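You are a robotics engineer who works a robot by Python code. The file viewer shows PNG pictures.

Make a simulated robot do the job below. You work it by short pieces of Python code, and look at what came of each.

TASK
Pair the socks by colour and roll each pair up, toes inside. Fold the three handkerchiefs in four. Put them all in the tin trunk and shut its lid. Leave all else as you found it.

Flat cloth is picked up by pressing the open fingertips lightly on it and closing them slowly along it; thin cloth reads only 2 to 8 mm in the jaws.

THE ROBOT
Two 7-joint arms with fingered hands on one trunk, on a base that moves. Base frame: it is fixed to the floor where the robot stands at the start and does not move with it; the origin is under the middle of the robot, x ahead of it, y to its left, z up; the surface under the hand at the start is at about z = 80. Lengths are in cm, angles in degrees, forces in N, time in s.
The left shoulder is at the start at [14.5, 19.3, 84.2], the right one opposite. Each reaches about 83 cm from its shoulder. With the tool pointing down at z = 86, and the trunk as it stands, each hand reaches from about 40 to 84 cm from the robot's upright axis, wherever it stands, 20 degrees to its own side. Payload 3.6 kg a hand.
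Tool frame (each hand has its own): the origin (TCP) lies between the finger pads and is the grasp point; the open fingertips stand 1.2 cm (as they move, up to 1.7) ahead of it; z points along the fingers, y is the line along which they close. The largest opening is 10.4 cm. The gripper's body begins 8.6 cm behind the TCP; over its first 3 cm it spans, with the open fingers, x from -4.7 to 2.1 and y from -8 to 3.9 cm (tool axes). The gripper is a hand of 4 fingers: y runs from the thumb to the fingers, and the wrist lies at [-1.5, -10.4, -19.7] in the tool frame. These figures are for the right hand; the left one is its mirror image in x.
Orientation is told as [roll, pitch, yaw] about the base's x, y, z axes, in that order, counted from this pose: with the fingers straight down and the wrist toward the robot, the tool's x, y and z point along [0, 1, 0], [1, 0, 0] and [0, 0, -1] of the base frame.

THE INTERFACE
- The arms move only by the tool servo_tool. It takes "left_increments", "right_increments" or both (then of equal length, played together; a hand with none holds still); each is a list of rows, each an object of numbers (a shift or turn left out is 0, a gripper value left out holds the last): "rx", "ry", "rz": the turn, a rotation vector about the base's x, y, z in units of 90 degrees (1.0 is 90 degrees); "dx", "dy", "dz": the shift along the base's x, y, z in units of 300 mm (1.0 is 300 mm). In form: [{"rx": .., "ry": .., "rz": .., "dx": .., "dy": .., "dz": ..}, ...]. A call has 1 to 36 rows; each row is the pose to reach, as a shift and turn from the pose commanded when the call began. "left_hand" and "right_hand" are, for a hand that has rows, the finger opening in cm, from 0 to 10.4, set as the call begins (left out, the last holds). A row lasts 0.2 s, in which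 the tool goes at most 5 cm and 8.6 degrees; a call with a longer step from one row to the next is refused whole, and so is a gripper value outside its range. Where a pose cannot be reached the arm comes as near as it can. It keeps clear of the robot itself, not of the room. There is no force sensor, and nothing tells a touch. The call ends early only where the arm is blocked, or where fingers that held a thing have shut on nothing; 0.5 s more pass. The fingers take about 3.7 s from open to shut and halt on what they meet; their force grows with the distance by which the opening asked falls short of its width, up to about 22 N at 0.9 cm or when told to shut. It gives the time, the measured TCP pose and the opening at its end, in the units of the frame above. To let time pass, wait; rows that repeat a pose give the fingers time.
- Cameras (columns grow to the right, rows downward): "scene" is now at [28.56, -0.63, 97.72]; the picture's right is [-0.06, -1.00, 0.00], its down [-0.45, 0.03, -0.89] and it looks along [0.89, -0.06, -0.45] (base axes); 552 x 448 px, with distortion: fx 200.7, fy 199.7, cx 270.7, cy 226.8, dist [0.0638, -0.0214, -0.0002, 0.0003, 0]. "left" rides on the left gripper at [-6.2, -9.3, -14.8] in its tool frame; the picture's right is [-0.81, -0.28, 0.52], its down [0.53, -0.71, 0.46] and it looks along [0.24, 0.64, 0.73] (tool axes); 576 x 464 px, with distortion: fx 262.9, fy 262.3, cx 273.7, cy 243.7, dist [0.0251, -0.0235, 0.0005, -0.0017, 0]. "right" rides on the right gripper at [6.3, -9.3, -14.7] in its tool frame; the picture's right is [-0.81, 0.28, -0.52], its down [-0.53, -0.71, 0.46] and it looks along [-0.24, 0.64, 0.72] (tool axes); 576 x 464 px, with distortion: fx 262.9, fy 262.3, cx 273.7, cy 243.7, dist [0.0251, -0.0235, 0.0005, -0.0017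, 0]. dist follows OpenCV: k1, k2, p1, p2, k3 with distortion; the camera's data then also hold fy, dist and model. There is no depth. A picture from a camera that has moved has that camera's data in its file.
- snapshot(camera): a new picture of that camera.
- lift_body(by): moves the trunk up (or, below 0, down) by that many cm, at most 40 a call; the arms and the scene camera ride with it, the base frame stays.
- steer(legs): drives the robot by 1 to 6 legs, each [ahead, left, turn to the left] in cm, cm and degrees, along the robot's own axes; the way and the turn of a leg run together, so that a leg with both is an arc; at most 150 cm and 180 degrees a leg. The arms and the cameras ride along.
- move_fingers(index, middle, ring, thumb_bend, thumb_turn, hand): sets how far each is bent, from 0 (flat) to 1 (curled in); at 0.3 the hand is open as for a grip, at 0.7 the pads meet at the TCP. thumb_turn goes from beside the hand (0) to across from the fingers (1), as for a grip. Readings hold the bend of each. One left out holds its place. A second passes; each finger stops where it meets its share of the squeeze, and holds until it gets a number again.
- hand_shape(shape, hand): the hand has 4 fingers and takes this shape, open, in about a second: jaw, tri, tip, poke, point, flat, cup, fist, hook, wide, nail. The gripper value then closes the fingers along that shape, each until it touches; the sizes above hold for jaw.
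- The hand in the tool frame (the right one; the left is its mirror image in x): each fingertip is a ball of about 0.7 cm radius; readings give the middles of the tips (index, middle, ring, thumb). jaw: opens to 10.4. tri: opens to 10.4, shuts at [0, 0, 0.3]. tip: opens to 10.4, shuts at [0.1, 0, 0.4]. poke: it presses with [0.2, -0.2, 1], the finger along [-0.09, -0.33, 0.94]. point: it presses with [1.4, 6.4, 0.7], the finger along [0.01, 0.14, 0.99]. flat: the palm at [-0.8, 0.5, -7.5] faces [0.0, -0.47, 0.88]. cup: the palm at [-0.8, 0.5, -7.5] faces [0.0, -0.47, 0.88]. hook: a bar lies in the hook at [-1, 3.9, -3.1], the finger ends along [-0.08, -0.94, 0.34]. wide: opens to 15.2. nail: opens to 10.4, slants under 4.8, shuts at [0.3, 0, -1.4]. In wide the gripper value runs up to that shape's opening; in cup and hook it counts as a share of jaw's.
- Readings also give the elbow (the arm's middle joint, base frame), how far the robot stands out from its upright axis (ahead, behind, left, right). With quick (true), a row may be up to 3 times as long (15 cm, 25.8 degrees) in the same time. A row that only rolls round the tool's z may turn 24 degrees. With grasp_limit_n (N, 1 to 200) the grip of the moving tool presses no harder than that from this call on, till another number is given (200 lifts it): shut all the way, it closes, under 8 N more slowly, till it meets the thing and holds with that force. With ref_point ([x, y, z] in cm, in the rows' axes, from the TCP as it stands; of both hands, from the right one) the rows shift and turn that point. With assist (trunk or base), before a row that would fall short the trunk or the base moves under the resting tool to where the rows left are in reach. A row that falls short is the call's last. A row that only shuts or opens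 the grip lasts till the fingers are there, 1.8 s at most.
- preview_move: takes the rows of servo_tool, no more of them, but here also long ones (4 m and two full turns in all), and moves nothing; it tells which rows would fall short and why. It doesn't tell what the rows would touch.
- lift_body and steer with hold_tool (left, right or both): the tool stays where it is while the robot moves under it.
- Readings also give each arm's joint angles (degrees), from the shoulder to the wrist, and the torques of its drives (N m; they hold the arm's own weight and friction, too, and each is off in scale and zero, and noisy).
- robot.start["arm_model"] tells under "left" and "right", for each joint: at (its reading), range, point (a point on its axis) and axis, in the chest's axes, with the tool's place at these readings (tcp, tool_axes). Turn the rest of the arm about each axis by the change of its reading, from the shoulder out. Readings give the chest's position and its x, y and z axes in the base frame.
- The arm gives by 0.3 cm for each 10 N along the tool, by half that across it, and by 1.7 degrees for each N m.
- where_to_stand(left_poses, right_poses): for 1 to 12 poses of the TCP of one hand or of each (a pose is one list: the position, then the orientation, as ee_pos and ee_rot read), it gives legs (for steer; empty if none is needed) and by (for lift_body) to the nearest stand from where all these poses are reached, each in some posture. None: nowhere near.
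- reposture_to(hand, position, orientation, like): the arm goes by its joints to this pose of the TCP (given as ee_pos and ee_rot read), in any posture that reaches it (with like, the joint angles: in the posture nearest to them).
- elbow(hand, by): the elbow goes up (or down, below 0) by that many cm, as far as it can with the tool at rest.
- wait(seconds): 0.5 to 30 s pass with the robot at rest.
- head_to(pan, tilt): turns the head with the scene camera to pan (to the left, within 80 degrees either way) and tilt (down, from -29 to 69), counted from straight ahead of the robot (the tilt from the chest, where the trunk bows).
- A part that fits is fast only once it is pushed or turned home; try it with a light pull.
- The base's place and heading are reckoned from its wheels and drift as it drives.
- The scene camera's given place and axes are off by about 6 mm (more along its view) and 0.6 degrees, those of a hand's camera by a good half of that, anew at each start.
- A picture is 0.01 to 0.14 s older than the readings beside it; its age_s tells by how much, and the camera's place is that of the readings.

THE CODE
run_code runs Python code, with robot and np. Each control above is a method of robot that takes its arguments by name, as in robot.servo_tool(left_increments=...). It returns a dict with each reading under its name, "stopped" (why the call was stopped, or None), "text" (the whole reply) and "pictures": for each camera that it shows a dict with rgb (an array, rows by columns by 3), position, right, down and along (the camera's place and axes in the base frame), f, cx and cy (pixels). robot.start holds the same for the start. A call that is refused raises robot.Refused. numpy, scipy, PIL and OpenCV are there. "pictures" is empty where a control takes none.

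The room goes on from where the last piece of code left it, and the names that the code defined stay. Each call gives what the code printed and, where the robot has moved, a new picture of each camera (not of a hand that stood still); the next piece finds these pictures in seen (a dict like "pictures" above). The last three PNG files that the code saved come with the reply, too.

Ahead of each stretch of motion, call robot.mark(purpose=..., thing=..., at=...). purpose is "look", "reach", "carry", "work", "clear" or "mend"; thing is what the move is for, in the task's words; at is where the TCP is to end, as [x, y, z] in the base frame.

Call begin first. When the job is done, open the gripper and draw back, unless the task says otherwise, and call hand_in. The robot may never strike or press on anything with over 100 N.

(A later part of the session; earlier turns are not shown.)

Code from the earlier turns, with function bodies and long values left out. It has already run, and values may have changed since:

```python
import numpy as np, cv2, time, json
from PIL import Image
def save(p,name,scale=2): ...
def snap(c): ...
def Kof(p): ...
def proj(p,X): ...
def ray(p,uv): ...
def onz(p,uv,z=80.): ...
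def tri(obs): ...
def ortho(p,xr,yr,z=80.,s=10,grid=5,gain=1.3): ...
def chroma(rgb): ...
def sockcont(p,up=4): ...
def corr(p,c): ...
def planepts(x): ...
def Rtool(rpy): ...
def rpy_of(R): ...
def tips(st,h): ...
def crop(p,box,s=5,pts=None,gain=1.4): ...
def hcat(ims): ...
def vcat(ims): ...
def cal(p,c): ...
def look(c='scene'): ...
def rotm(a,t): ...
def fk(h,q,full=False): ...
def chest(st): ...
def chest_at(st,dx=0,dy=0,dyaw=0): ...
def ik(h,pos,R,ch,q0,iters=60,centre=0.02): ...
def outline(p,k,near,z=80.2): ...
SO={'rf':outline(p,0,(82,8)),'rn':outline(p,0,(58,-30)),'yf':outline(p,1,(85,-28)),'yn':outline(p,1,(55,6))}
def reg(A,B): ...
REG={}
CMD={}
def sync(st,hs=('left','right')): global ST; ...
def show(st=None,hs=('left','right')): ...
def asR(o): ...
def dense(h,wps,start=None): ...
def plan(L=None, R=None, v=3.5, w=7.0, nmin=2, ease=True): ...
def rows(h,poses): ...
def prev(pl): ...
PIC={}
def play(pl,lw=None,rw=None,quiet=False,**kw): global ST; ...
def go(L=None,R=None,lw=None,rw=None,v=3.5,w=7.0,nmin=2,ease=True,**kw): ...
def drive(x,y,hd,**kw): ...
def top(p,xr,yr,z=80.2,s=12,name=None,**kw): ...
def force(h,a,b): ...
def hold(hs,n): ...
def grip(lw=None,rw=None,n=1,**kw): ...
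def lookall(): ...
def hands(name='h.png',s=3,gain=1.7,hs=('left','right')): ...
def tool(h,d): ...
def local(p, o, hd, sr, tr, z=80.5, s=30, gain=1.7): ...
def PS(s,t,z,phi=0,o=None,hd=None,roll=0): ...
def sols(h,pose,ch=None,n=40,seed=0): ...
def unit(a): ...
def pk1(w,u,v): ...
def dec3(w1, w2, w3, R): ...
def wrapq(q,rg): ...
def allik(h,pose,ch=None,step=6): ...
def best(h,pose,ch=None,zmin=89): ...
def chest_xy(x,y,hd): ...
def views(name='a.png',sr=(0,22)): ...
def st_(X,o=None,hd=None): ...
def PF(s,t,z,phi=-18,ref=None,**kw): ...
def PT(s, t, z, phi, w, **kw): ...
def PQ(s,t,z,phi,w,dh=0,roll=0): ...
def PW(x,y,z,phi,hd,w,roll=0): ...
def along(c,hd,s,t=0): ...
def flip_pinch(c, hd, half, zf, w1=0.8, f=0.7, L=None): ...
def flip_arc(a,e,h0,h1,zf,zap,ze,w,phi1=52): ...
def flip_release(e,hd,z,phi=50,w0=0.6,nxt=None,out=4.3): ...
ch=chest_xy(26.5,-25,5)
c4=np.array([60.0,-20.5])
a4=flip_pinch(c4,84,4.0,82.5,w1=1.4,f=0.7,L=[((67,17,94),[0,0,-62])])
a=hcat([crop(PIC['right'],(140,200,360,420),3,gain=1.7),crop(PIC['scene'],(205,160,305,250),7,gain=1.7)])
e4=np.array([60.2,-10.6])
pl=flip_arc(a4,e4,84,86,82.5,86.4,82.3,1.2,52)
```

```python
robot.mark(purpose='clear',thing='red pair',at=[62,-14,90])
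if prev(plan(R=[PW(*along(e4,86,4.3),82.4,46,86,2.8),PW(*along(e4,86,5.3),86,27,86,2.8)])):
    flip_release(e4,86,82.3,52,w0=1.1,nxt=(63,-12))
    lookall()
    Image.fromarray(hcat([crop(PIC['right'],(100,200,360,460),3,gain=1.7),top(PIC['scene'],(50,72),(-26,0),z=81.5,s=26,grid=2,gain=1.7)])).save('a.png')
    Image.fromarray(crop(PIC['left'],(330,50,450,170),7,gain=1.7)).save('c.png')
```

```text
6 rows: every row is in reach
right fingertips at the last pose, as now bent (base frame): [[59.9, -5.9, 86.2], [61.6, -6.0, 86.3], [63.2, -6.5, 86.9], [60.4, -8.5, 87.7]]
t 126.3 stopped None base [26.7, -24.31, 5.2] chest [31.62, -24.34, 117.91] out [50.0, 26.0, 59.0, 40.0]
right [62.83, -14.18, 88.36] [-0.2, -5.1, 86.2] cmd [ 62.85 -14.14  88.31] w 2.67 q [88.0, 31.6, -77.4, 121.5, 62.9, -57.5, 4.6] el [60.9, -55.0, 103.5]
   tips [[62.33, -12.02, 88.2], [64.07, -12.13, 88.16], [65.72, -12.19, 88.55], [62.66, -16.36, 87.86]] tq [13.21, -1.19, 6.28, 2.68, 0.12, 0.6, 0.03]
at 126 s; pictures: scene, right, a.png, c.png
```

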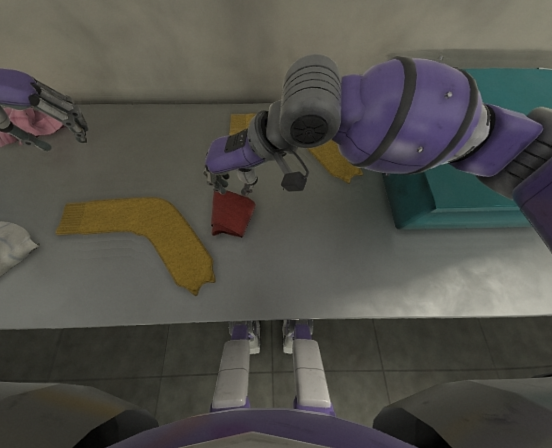

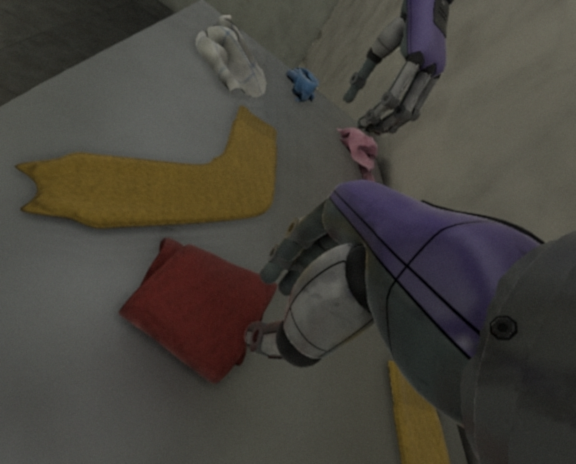

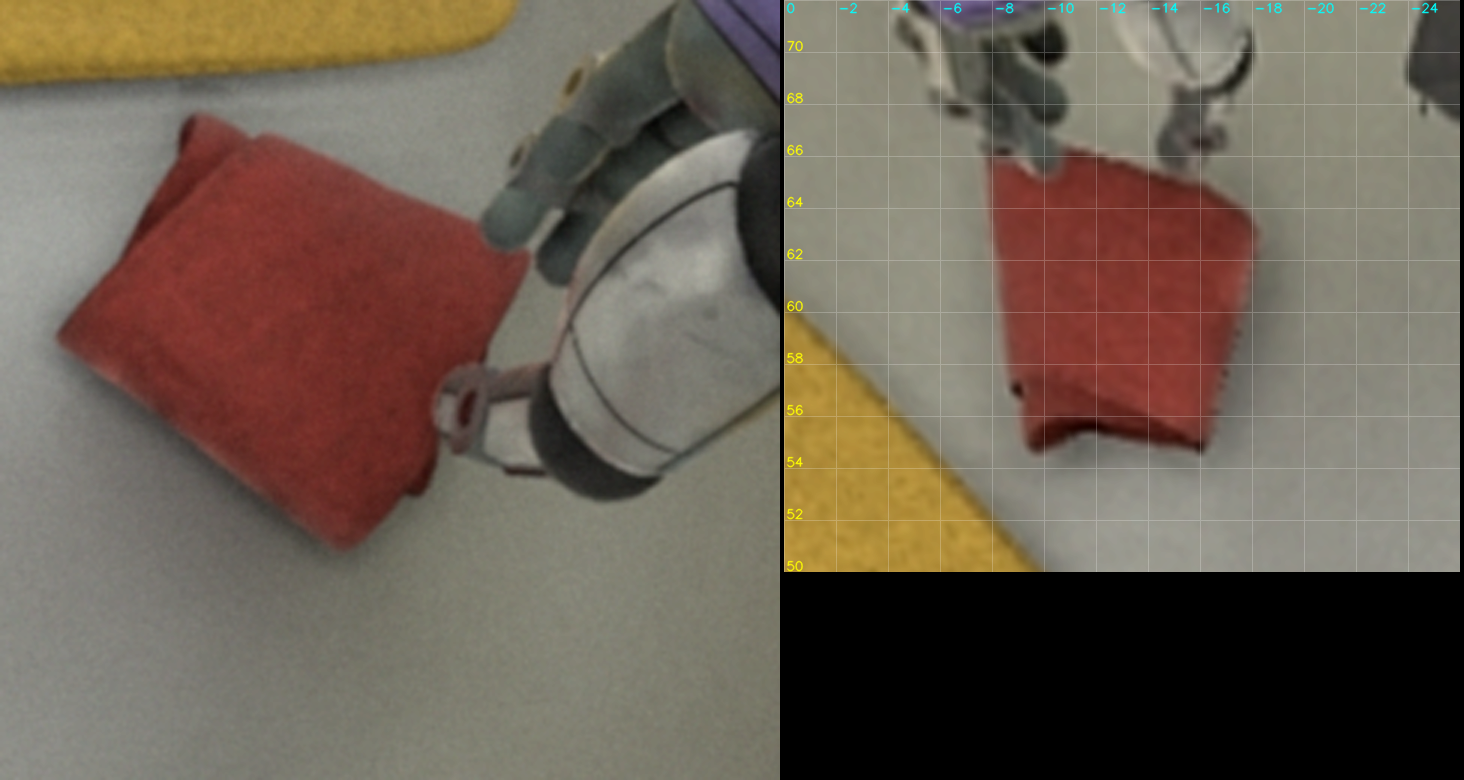

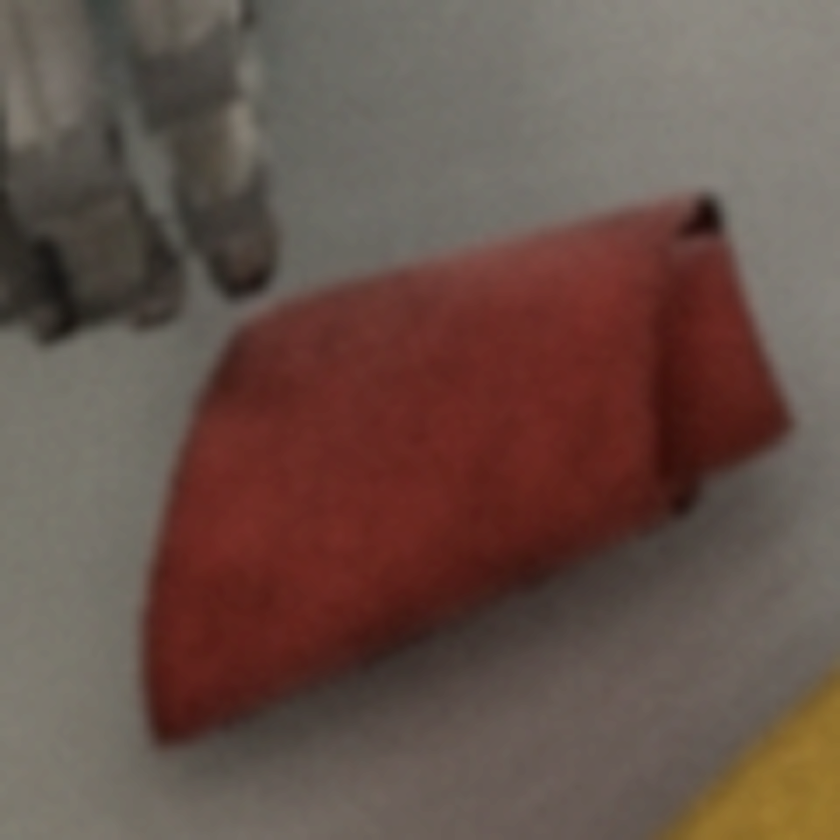

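```python
pl=plan(L=[((79,2,92),[0,0,-68]),((87.8,-11.4,84.0),[0,0,-74])],R=[((70,-28,90),[0,-2,62]),((76.0,-39.8,84.0),[0,0,40])],v=4)
if prev(pl):
    robot.mark(purpose='reach',thing='far yellow sock',at=[87.8,-11.4,81.2])
    play(pl,lw=3.6,rw=4.4)
    lookall()
    a=local(PIC['right'],np.array([76.0,-39.8]),40,(-8,10),(-8,8),z=80.3,s=30)
    b=local(PIC['left'],np.array([87.8,-11.4]),-74,(-8,10),(-8,8),z=80.3,s=30)
    Image.fromarray(hcat([b,a])).save('a.png')
    Image.fromarray(top(PIC['scene'],(36,100),(-52,32),z=80.3,s=14,grid=2,gain=1.5)).save('b.png')
```

```text
12 rows: every row is in reach
left fingertips at the last pose, as now bent (base frame): [[88.0, -14.3, 83.6], [89.7, -13.9, 83.6], [91.3, -13.5, 84.0], [87.0, -8.4, 83.7]]
right fingertips at the last pose, as now bent (base frame): [[77.2, -38.0, 83.6], [78.3, -39.3, 83.6], [79.5, -40.5, 84.0], [74.3, -41.2, 83.7]]
t 129.2 stopped None base [26.7, -24.31, 5.2] chest [31.61, -24.31, 117.96] out [67.0, 26.0, 34.0, 54.0]
left [87.82, -11.37, 84.0] [-0.1, 0.0, -74.0] cmd [ 87.8 -11.4  84. ] w 3.58 q [87.8, 17.8, -47.1, 51.8, 79.6, -75.3, -61.0] el [58.1, 4.9, 103.5]
   tips [[87.96, -13.93, 83.58], [89.59, -13.47, 83.77], [91.23, -13.01, 84.01], [87.12, -8.92, 83.73]] tq [14.64, 0.75, 4.29, 2.72, 0.9, 0.12, 0.0]
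right [75.98, -39.79, 83.99] [0.0, 0.0, 40.0] cmd [ 76.  -39.8  84. ] w 4.19 q [79.4, 65.4, -69.8, 116.4, 57.6, -47.7, 19.8] el [50.3, -69.3, 108.2]
   tips [[77.84, -37.42, 83.58], [78.92, -38.78, 83.57], [80.05, -39.98, 83.97], [73.69, -41.78, 83.69]] tq [10.98, 4.41, 6.83, 2.35, -0.01, 0.56, -0.05]
at 129 s; pictures: scene, right, left, a.png, b.png
```

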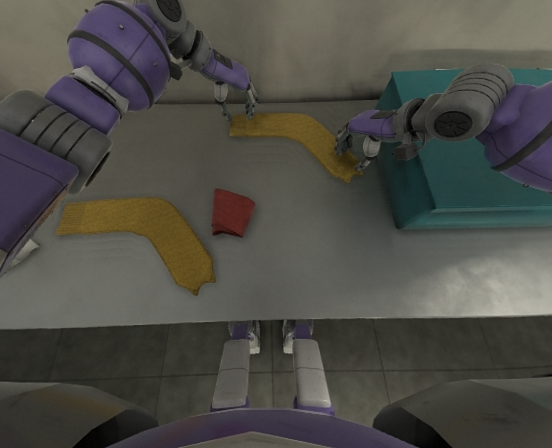

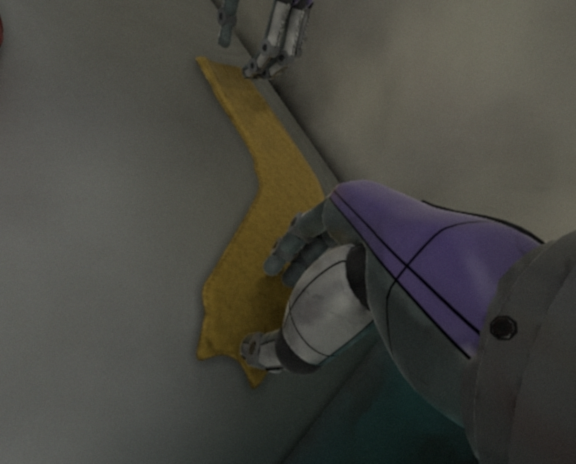

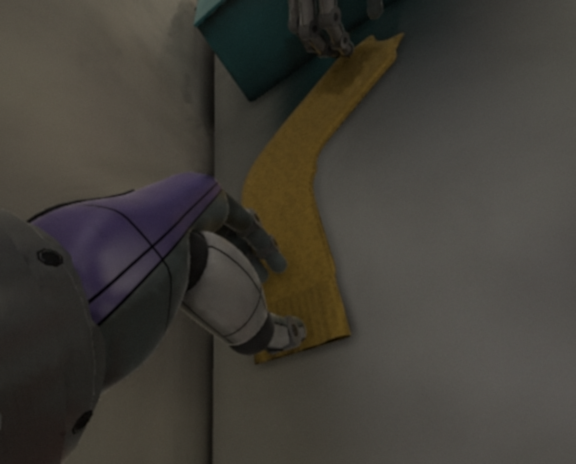

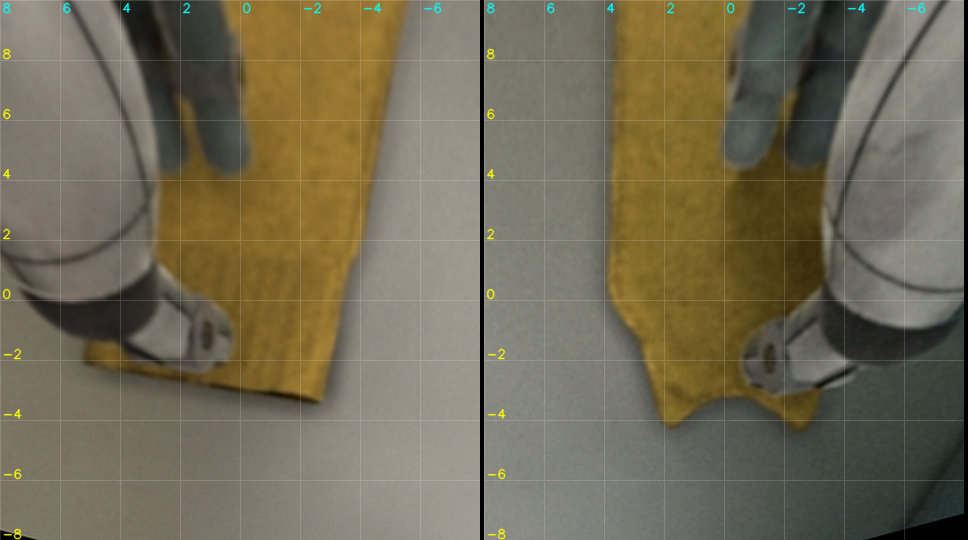

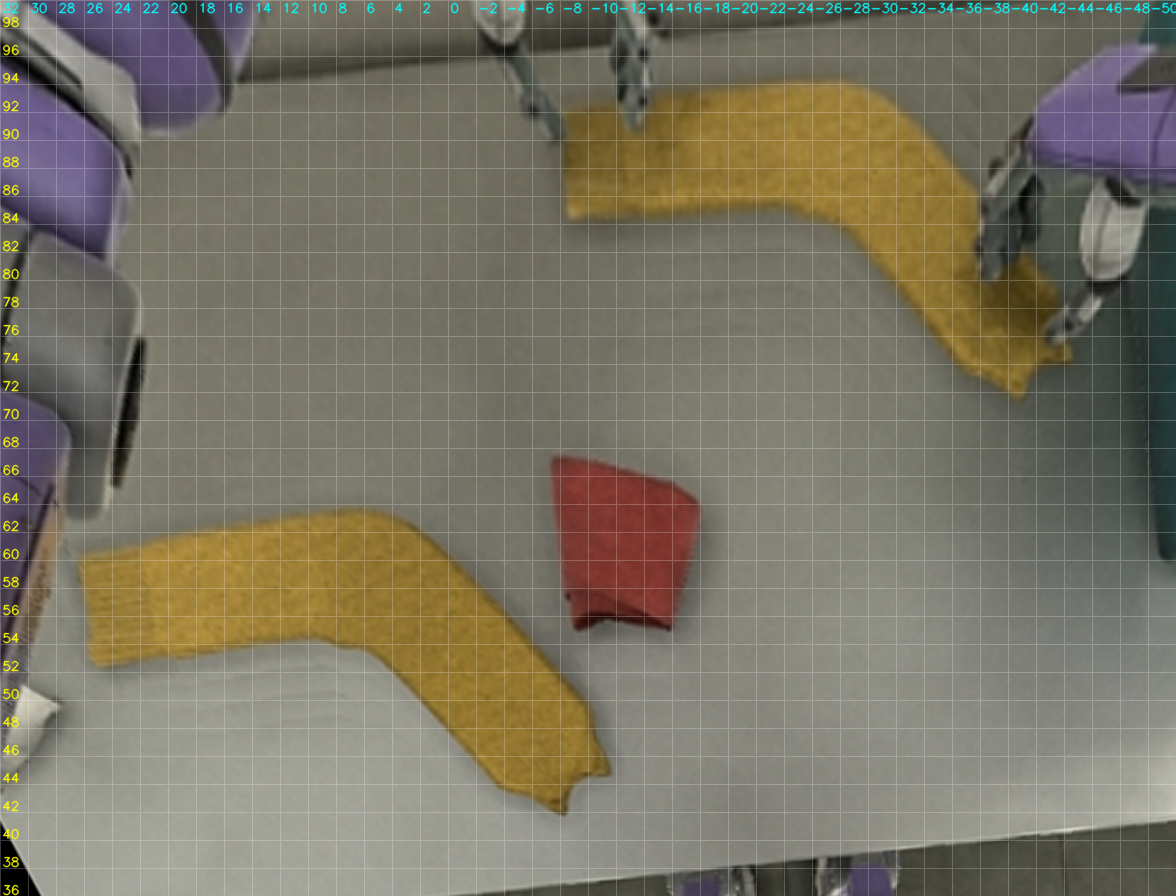

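```python
go(L=[((88.3,-11.6,81.15),[0,0,-78])],R=[((76.1,-39.7,81.15),None)],v=1.2,quiet=True)
ML=tool('left',(0.3,2.5,0))[:2];MR=tool('right',(-0.3,2.9,0))[:2];print(ML,MR)
go(L=[(tool('left',(0,1.9,0)),None)],R=[(tool('right',(0,2.3,0)),None)],lw=0,rw=0,nmin=8,ease=False)
hands('a.png')
robot.mark(purpose='carry',thing='yellow sock',at=[57,20,82.3])
d=unit(CMD['left'][0]-CMD['right'][0]);sh=np.array([-12,8,0])
pl=plan(L=[(CMD['left'][0]+[-.5,0,4]+.4*d,None),(CMD['left'][0]+sh+[0,0,15]+.6*d,None)],R=[(CMD['right'][0]+[-.5,0,4]-.4*d,None),(CMD['right'][0]+sh+[0,0,15]-.6*d,None)],v=3)
if prev(pl): play(pl)
```

```text
[ 89.11322351 -13.98299549] [ 78.51436517 -38.06572926]
t 132.5 stopped None base [26.7, -24.32, 5.2] chest [31.55, -24.33, 117.96] out [68.0, 26.0, 30.0, 52.0]
left [88.71, -13.52, 81.43] [0.0, -0.2, -78.0] cmd [ 88.7  -13.46  81.15] w 0.0 q [90.0, 10.4, -47.2, 37.7, 80.0, -74.0, -71.6] el [59.6, 1.1, 104.2]
   tips [[88.08, -14.01, 81.06], [89.82, -13.4, 80.89], [91.42, -13.0, 81.29], [88.56, -12.28, 81.02]] tq [12.49, 0.43, 2.62, 1.54, 0.17, 0.01, -0.05]
right [77.83, -38.22, 81.37] [-0.1, -0.1, 40.1] cmd [ 77.86 -38.22  81.15] w 0.0 q [78.1, 59.6, -70.4, 110.1, 55.0, -46.5, 19.0] el [51.9, -67.4, 106.1]
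   tips [[77.64, -37.5, 80.94], [78.8, -38.8, 80.89], [79.58, -40.39, 81.27], [77.09, -38.79, 80.9]] tq [10.07, 3.66, 4.76, 1.74, -0.1, 0.07, -0.01]
10 rows: every row is in reach
left fingertips at the last pose, as now bent (base frame): [[76.6, -5.6, 95.6], [78.2, -4.9, 95.6], [79.7, -4.3, 96.0], [76.9, -4.1, 95.6]]
right fingertips at the last pose, as now bent (base frame): [[65.5, -30.0, 95.7], [66.6, -31.4, 95.8], [67.4, -33.0, 96.1], [64.9, -31.3, 95.8]]
t 135.4 stopped None base [26.7, -24.32, 5.2] chest [31.61, -24.33, 117.98] out [58.0, 26.0, 46.0, 51.0]
left [76.95, -4.94, 96.16] [-0.2, -0.1, -77.9] cmd [76.94 -4.91 96.15] w 0.0 q [83.4, 40.8, -38.8, 92.0, 90.3, -89.3, -43.7] el [51.5, 15.9, 104.8]
   tips [[76.3, -5.73, 95.64], [78.23, -4.78, 95.73], [79.62, -4.35, 96.2], [76.73, -4.36, 95.73]] tq [11.72, 3.52, 6.33, 1.34, 0.7, 0.17, 0.0]
right [65.84, -30.72, 96.19] [0.1, 0.3, 40.1] cmd [ 65.62 -30.77  96.15] w 0.0 q [92.9, 57.8, -65.5, 143.8, 57.6, -77.0, 47.9] el [54.9, -66.6, 110.1]
   tips [[65.72, -30.02, 95.75], [66.75, -31.23, 95.81], [67.6, -32.9, 96.13], [65.42, -31.32, 95.83]] tq [9.89, 1.31, 5.44, 0.77, -0.29, 0.5, -0.05]
at 136 s; pictures: scene, right, left, a.png
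```

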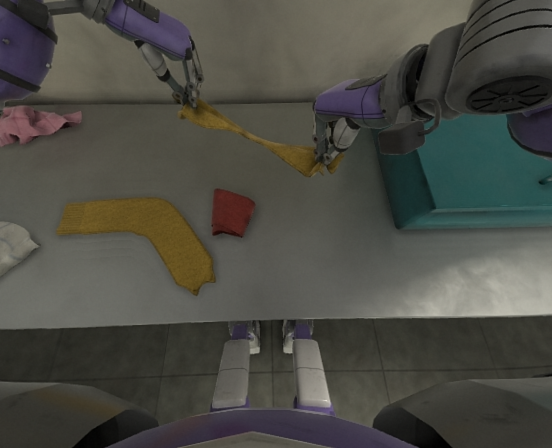

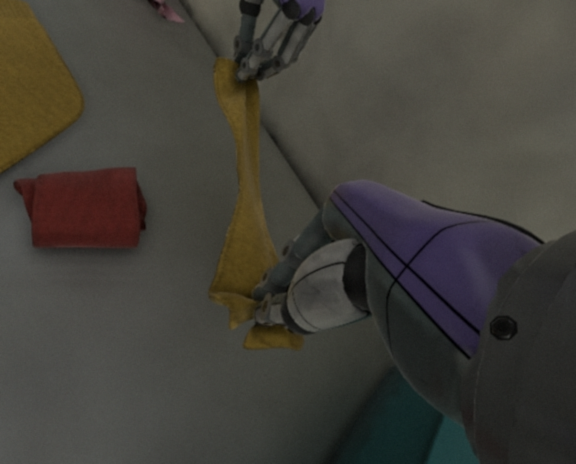

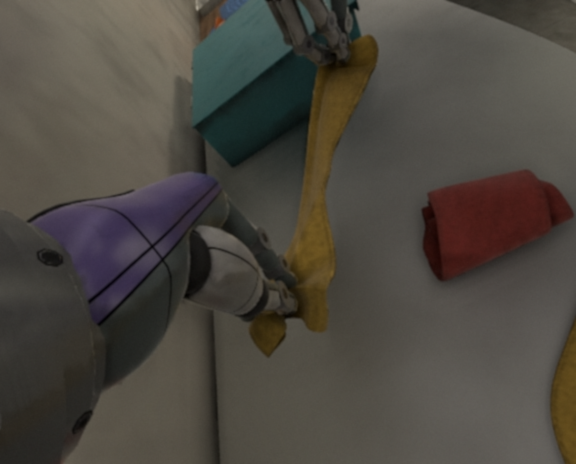

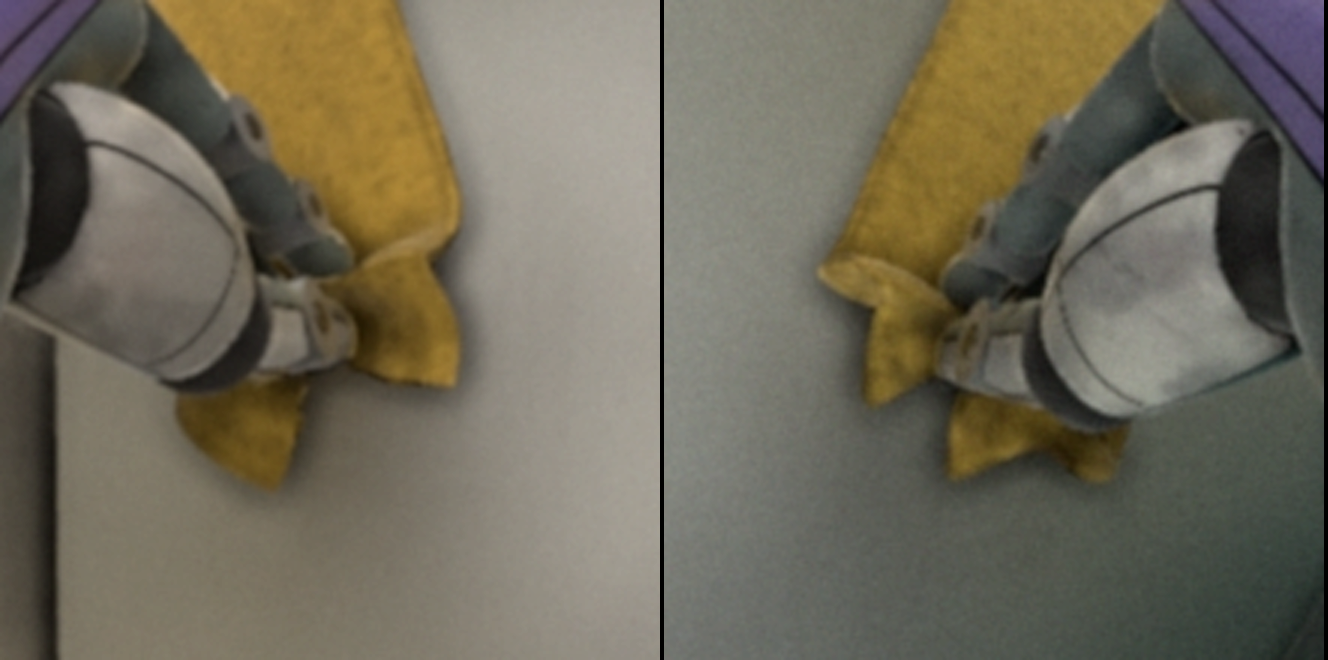

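```python
SO['yf2']=outline(PIC['scene'],1,(85,-28));SO['yn2']=outline(PIC['scene'],1,(55,6))
drive(15,16.5,5)
lookall()
Image.fromarray(top(PIC['scene'],(30,95),(-25,65),z=80.3,s=14,grid=5,gain=1.5)).save('b.png')
```

```text
t 140.2 stopped None base [14.74, 16.8, 5.3] chest [20.0, 16.88, 117.98] out [58.0, 26.0, 46.0, 51.0]
left [65.33, 36.3, 96.15] [-0.2, -0.1, -77.9] cmd [65.33 36.3  96.15] w 0.0 q [83.4, 40.8, -38.8, 91.9, 90.3, -89.3, -43.7] el [39.9, 57.1, 104.8]
   tips [[64.68, 35.51, 95.63], [66.61, 36.46, 95.72], [68.0, 36.89, 96.19], [65.11, 36.88, 95.72]] tq [11.8, 2.75, 5.93, 1.84, 0.71, 0.33, -0.01]
right [54.24, 10.5, 96.18] [0.2, 0.3, 40.1] cmd [54.24 10.5  96.18] w 0.0 q [92.9, 57.8, -65.5, 143.7, 57.6, -76.9, 47.9] el [43.3, -25.5, 110.1]
   tips [[54.23, 11.28, 95.7], [55.15, 9.99, 95.79], [56.0, 8.32, 96.11], [53.79, 10.04, 95.78]] tq [10.08, 2.07, 5.59, 0.99, -0.34, 0.39, 0.02]
at 141 s; pictures: scene, right, left, b.png
```

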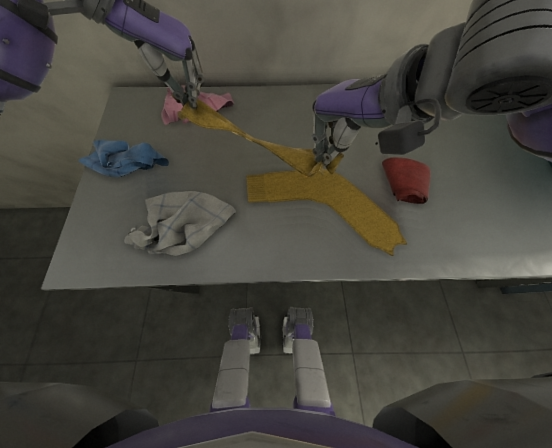

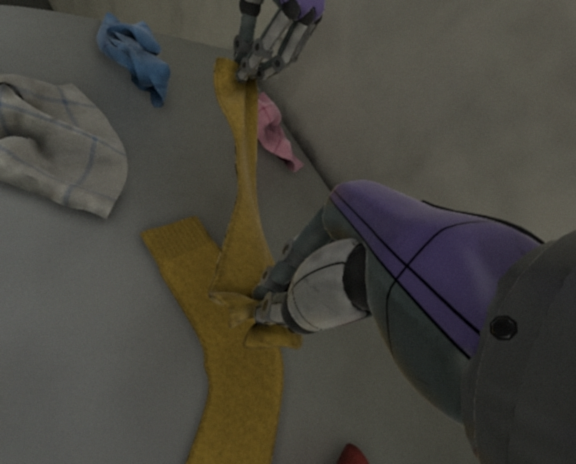

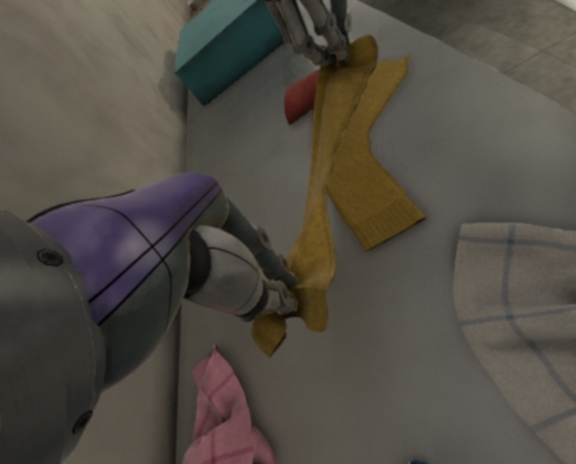

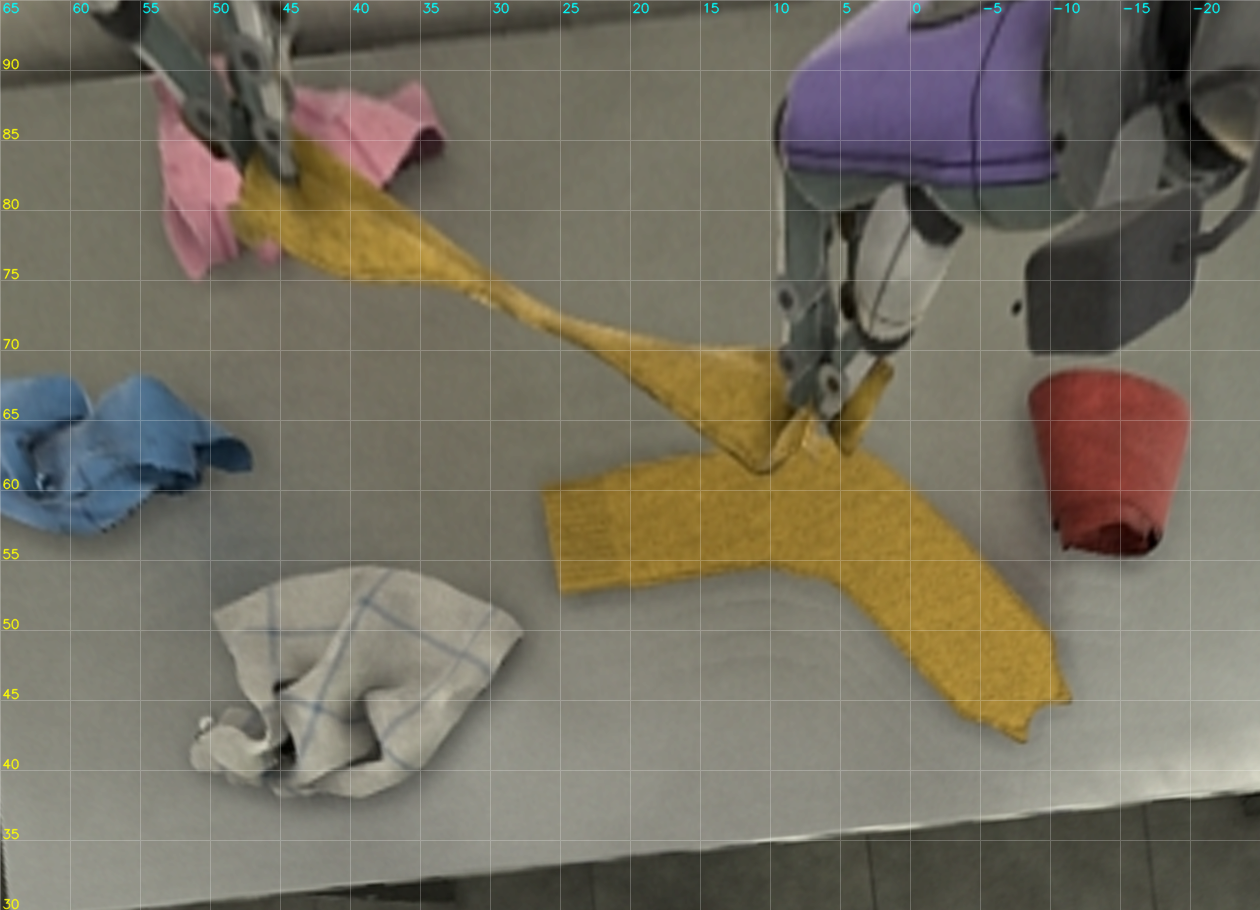

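```python
Ry,ty=REG['yf']
mL=Ry@(ML-[0,.6])+ty;mR=Ry@(MR-[0,.6])+ty;print(mL,mR)
nrm=unit([mL[1]-mR[1],-(mL[0]-mR[0])]);print(nrm)
Lt=mL+[-.35,.45]-0.6*nrm;Rt_=mR+[-.55,-.15]-0.9*nrm
prof=[(5.3,92.3),(3.5,89),(1.4,85.5),(0,82.3)]
pl=plan(L=[((*(Lt+o*nrm),z),[0,0,-74]) for o,z in prof],R=[((*(Rt_+o*nrm),z),[0,0,44]) for o,z in prof],v=2.2)
if prev(pl):
    robot.mark(purpose='carry',thing='yellow sock',at=[*Lt,82.3])
    play(pl)
    lookall()
    top(PIC['scene'],(35,72),(-18,34),s=22,name='a.png',z=80.5)
```

```text
[57.65116813 19.76518942] [48.8610726  -5.03497357]
[ 0.94254701 -0.33407354]
17 rows: right hand would fall short: row 3, 4 (row 3: joint 4 at its end (1 is at the shoulder); short by 1.0 cm and 0.0 degrees; another posture of the arm reaches the last pose; with assist the robot looks for a place from which the rows are in reach)
left fingertips at the last pose, as now bent (base frame): [[56.2, 19.5, 81.8], [58.0, 20.7, 81.9], [59.4, 21.2, 82.3], [56.5, 20.9, 81.9]]
right fingertips at the last pose, as now bent (base frame): [[47.4, -4.1, 81.8], [48.4, -5.3, 81.9], [49.3, -7.0, 82.2], [47.1, -5.4, 81.9]]
at 141 s; pictures: scene
```

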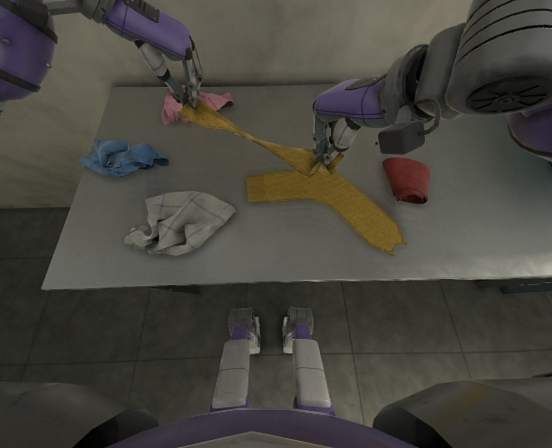

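```python
l0=CMD['left'][0];r0=CMD['right'][0]
pl=plan(L=[(l0+[1.5,-8,-2],[0,0,-76])]+[((*(Lt+o*nrm),z),[0,0,-74]) for o,z in prof],R=[(r0+[2.2,-8,-2],[0,0,42])]+[((*(Rt_+o*nrm),z),[0,0,44]) for o,z in prof],v=2.2)
if prev(pl):
    robot.mark(purpose='carry',thing='yellow sock',at=[*Lt,82.3])
    play(pl)
    lookall()
    top(PIC['scene'],(35,72),(-18,34),s=22,name='a.png',z=80.5)
```

```text
17 rows: every row is in reach
left fingertips at the last pose, as now bent (base frame): [[56.2, 19.5, 81.8], [58.0, 20.7, 81.9], [59.4, 21.2, 82.3], [56.5, 20.9, 81.9]]
right fingertips at the last pose, as now bent (base frame): [[47.4, -4.1, 81.8], [48.4, -5.3, 81.9], [49.3, -7.0, 82.2], [47.1, -5.4, 81.9]]
t 144.5 stopped None base [14.73, 16.82, 5.3] chest [19.99, 16.86, 117.98] out [47.0, 26.0, 41.0, 57.0]
left [56.76, 20.43, 82.33] [-0.1, -0.2, -74.2] cmd [56.74 20.42 82.3 ] w 0.0 q [65.3, 31.9, -53.0, 111.1, 63.1, -70.8, -21.0] el [36.81, 52.3, 96.1]
   tips [[56.16, 19.59, 81.81], [58.03, 20.67, 81.9], [59.38, 21.19, 82.38], [56.51, 20.99, 81.9]] tq [9.12, 1.26, 5.53, 2.6, 0.36, 0.33, 0.01]
right [47.39, -4.91, 82.28] [0.2, 0.2, 43.8] cmd [47.46 -4.88 82.3 ] w 0.0 q [69.5, 95.1, -84.2, 141.2, 35.4, -27.5, 32.3] el [26.7, -33.3, 117.1]
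   tips [[47.33, -4.13, 81.8], [48.33, -5.36, 81.9], [49.28, -6.97, 82.21], [46.97, -5.4, 81.88]] tq [3.67, 7.05, 4.11, 3.26, -0.05, 0.54, 0.05]
at 145 s; pictures: scene, right, left, a.png
```

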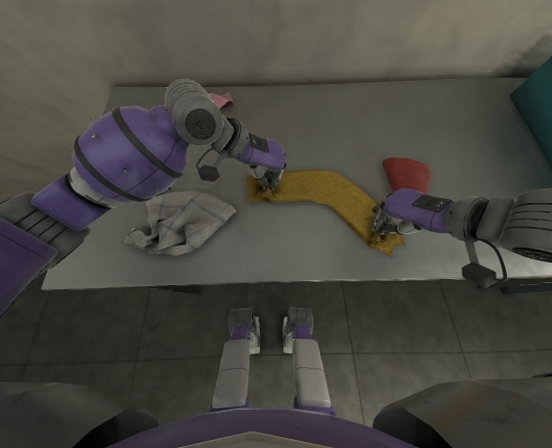

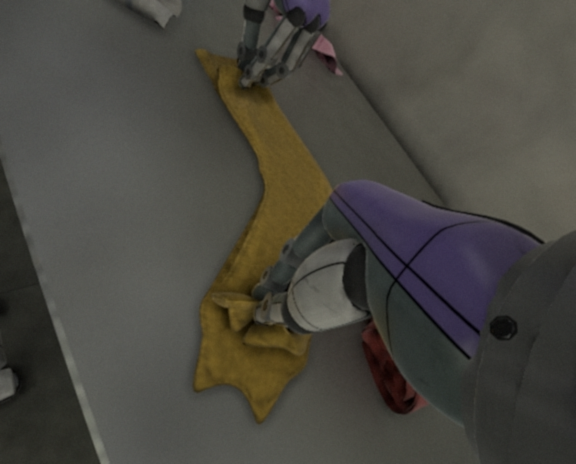

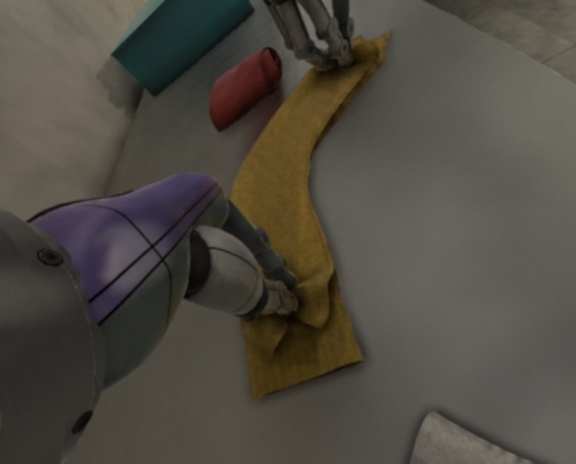

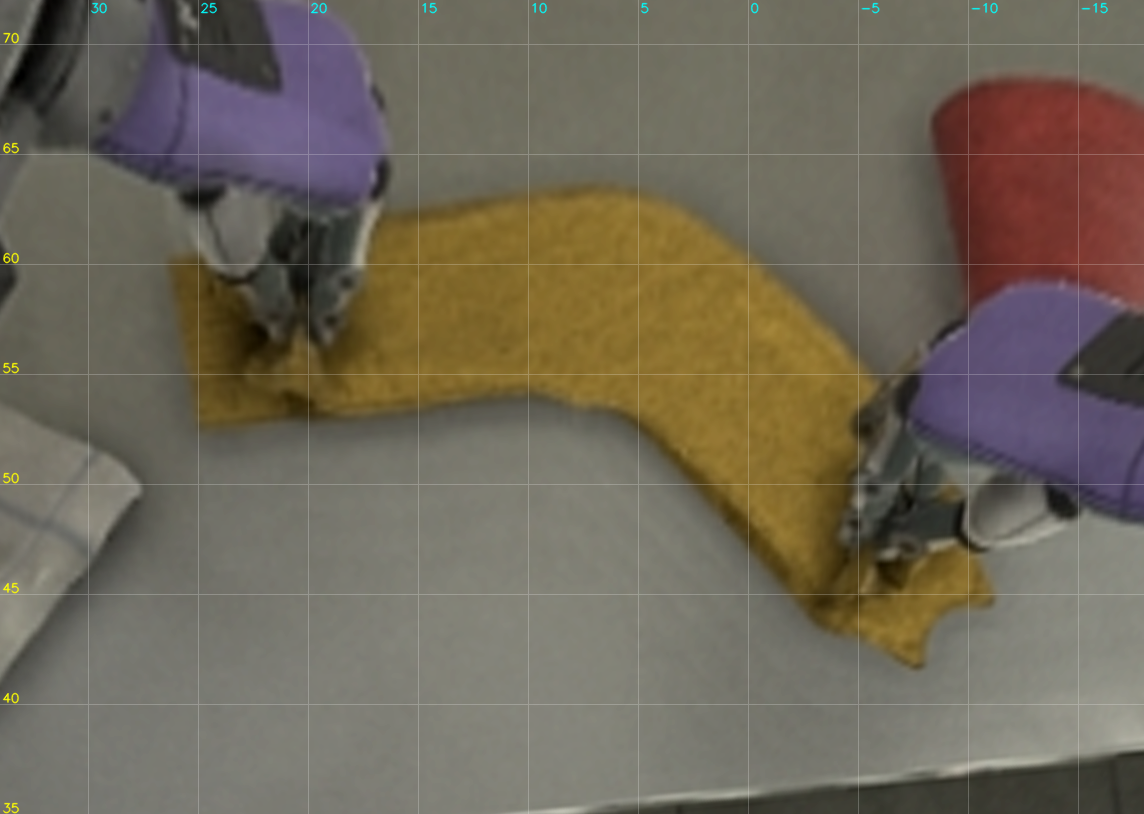

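```python
robot.mark(purpose='clear',thing='yellow sock',at=[56,22.5,86])
go(L=[(CMD['left'][0]+[0,0,-.85],None)],R=[(CMD['right'][0]+[0,0,-.85],None)],v=1,quiet=True)
a=tool('left',(0,-2.0,0));b=tool('right',(0,-2.3,0))
go(L=[(a,None)],R=[(b,None)],lw=3.8,rw=4.4,nmin=8,ease=False)
go(L=[(a+[0,1,5],None)],R=[(b+[0,0,2.5],None)],v=2)
lookall()
O=np.array([44.4,-9.0]);HD=44
Image.fromarray(hcat([local(PIC[c],O,HD,(-4,24),(-8,8),s=28) for c in('scene','right','left')])).save('a.png')
hands()
```

```text
t 147.4 stopped None base [14.74, 16.81, 5.3] chest [19.98, 16.87, 117.99] out [47.0, 26.0, 43.0, 57.0]
left [56.18, 22.28, 81.52] [-0.1, -0.2, -74.1] cmd [56.18 22.34 81.45] w 3.71 q [64.0, 35.6, -53.1, 112.1, 64.7, -68.5, -22.9] el [35.6, 54.0, 96.5]
   tips [[56.22, 19.88, 81.25], [57.94, 19.96, 81.25], [59.44, 20.83, 81.51], [55.6, 24.32, 81.38]] tq [9.22, 1.98, 5.01, 2.39, 0.28, 0.16, 0.03]
right [45.8, -6.46, 81.54] [0.1, -0.2, 43.9] cmd [45.81 -6.48 81.45] w 4.44 q [67.5, 98.5, -87.2, 140.8, 29.5, -22.2, 34.8] el [25.3, -33.4, 118.49]
   tips [[47.45, -3.97, 81.12], [48.57, -5.27, 81.18], [49.91, -6.4, 81.45], [43.62, -8.6, 81.21]] tq [1.79, 8.01, 2.57, 2.41, -0.03, 0.2, 0.0]
t 148.9 stopped None base [14.74, 16.81, 5.3] chest [19.97, 16.86, 118.09] out [47.0, 26.0, 44.0, 57.0]
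left [56.17, 23.29, 86.43] [-0.1, -0.1, -74.1] cmd [56.18 23.34 86.45] w 3.57 q [68.0, 37.4, -50.1, 116.5, 69.2, -73.7, -19.4] el [36.6, 55.0, 98.4]
   tips [[56.25, 20.72, 86.06], [57.95, 21.12, 85.99], [59.53, 21.56, 86.44], [55.45, 25.86, 86.11]] tq [9.4, 1.93, 5.8, 1.8, 0.33, 0.43, -0.04]
right [45.82, -6.48, 83.97] [0.1, 0.0, 43.9] cmd [45.81 -6.48 83.95] w 4.47 q [71.3, 101.7, -86.5, 143.7, 39.7, -23.9, 27.3] el [24.1, -33.4, 119.8]
   tips [[47.47, -3.99, 83.54], [48.59, -5.29, 83.6], [49.93, -6.42, 83.87], [43.64, -8.62, 83.65]] tq [2.57, 7.49, 3.8, 2.79, -0.1, 0.69, 0.06]
at 149 s; pictures: scene, right, left, a.png, h.png
```

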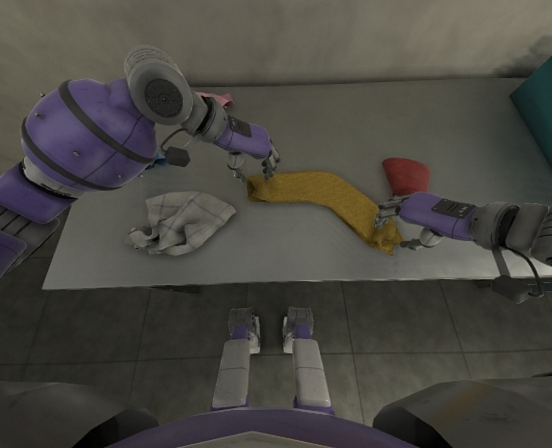

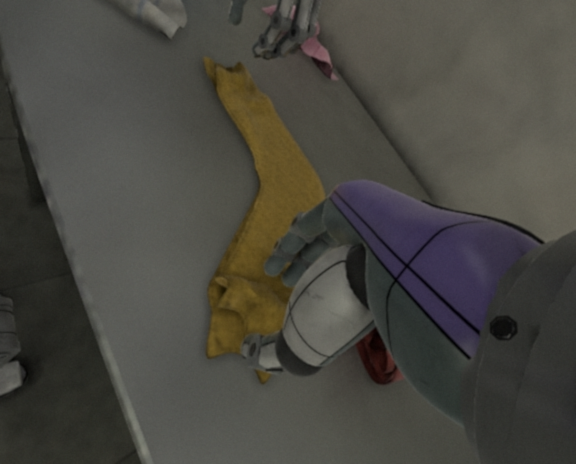

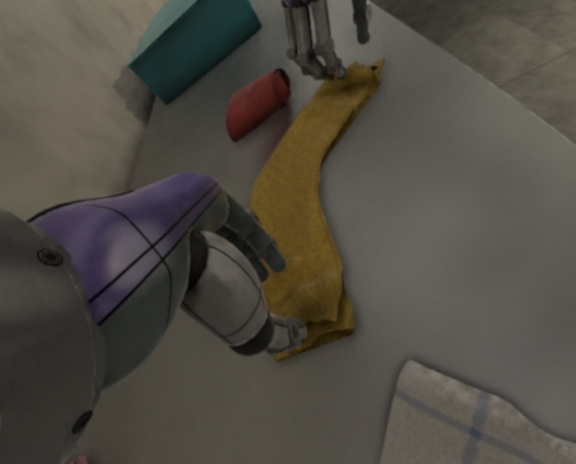

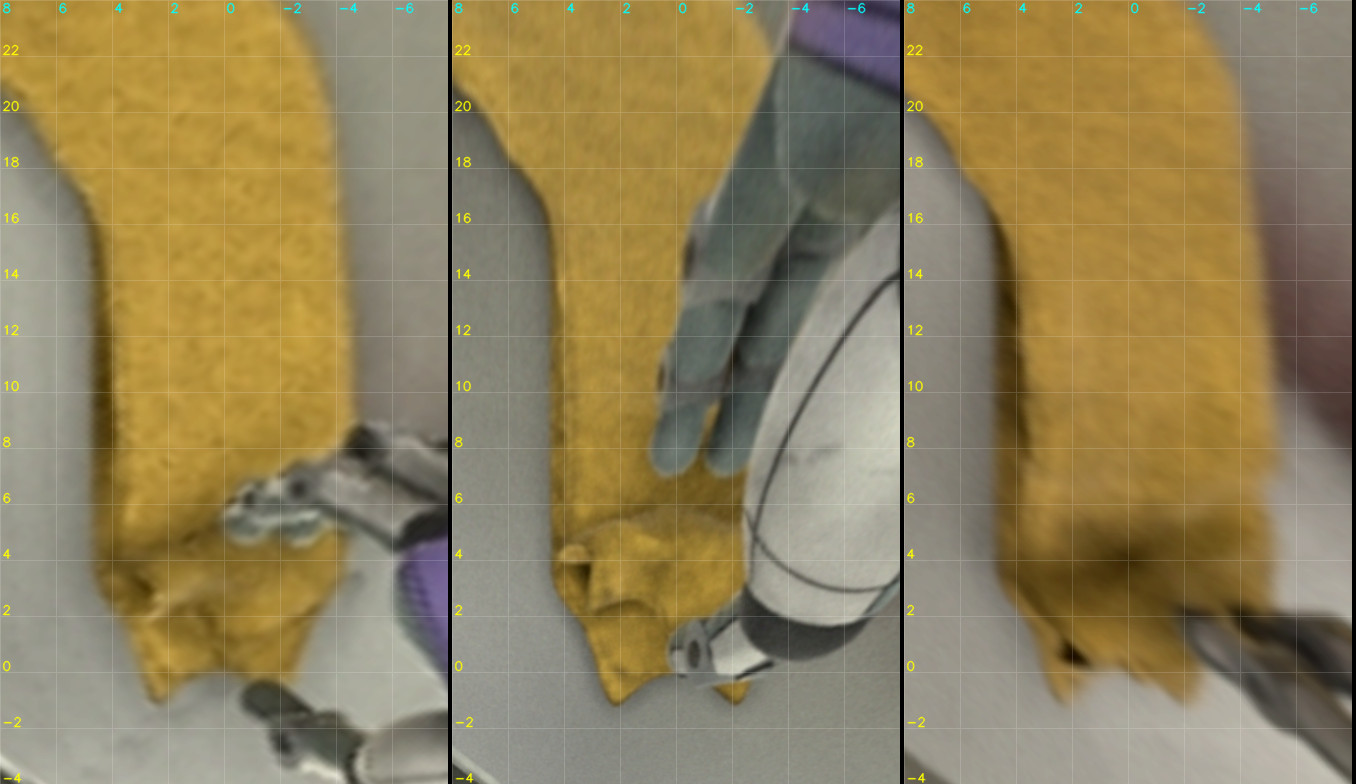

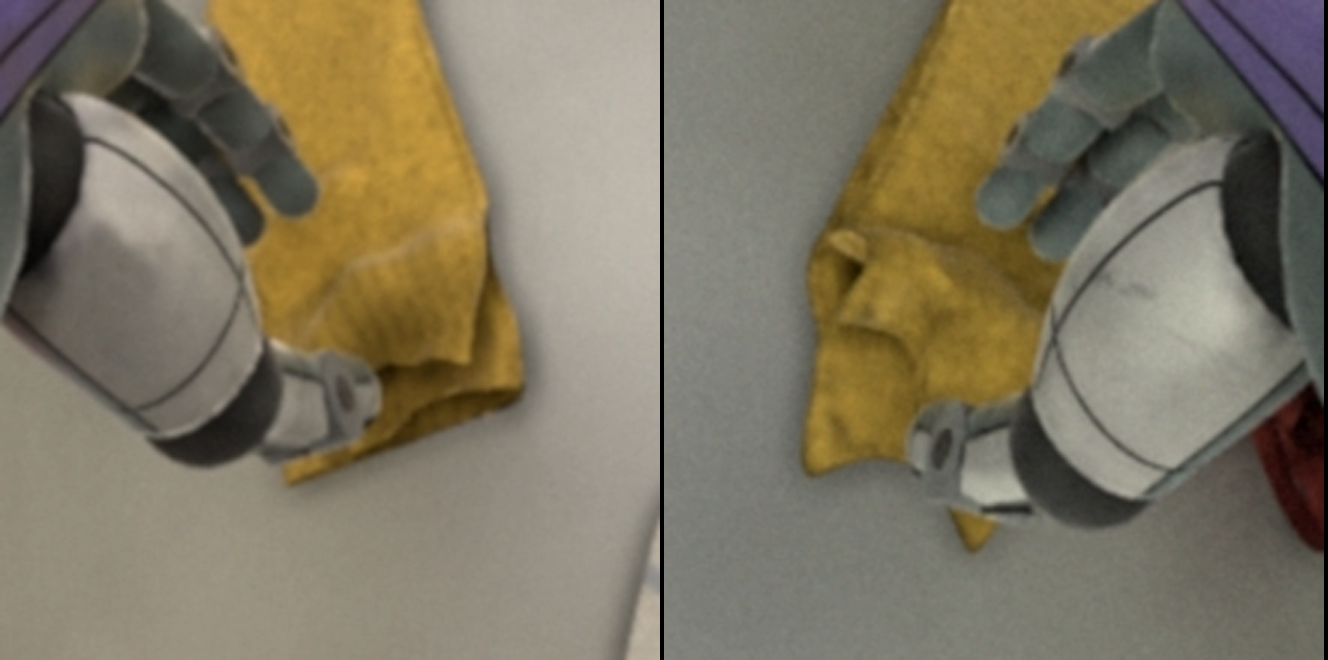

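```python
arc=[PS(6.3,.2,83.2,12),PS(8.8,.2,84.2,33),PS(11.6,.2,82.6,52)]
if prev(plan(R=[PS(3.3,.2,81.3,-2),PS(5.4,.2,81.3,-2)]+arc+[PS(15.5,.2,83.5,46)])):
    robot.mark(purpose='reach',thing='toes of the yellow pair',at=PS(3.3,.2,81.3)[0].tolist())
    go(R=[PS(3.3,.2,81.3,-2)],rw=4.7,v=1.2,quiet=True)
    robot.mark(purpose='work',thing='yellow pair',at=arc[-1][0].tolist())
    go(R=[PS(5.4,.2,81.3,-2)],rw=0,nmin=9,ease=False,quiet=True)
    a=crop(look('right'),(140,200,360,420),3,gain=1.7)
    go(R=arc,v=1.5)
    lookall()
    Image.fromarray(hcat([a,crop(PIC['right'],(140,200,360,420),3,gain=1.7)])).save('a.png')
    Image.fromarray(crop(PIC['left'],(250,30,400,180),6,gain=1.7)).save('c.png')
```

```text
13 rows: every row is in reach
right fingertips at the last pose, as now bent (base frame): [[56.2, 3.5, 81.1], [57.4, 2.3, 81.1], [58.9, 1.3, 81.3], [53.8, 0.3, 85.4]]
t 155.4 stopped None base [14.73, 16.82, 5.3] chest [20.0, 16.86, 117.92] out [50.0, 26.0, 44.0, 47.0]
right [52.55, -0.8, 82.67] [-0.4, 52.0, 43.5] cmd [52.61 -0.8  82.6 ] w 0.0 q [92.3, 46.6, -83.6, 108.8, 75.2, -97.9, 23.8] el [46.7, -20.8, 107.1]
   tips [[52.02, -0.5, 81.98], [53.21, -1.65, 81.95], [54.5, -2.83, 82.75], [52.09, -1.44, 83.13]] tq [13.47, 1.69, 6.1, 2.04, 0.07, -0.14, -0.09]
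at 155 s; pictures: scene, right, a.png, c.png
```

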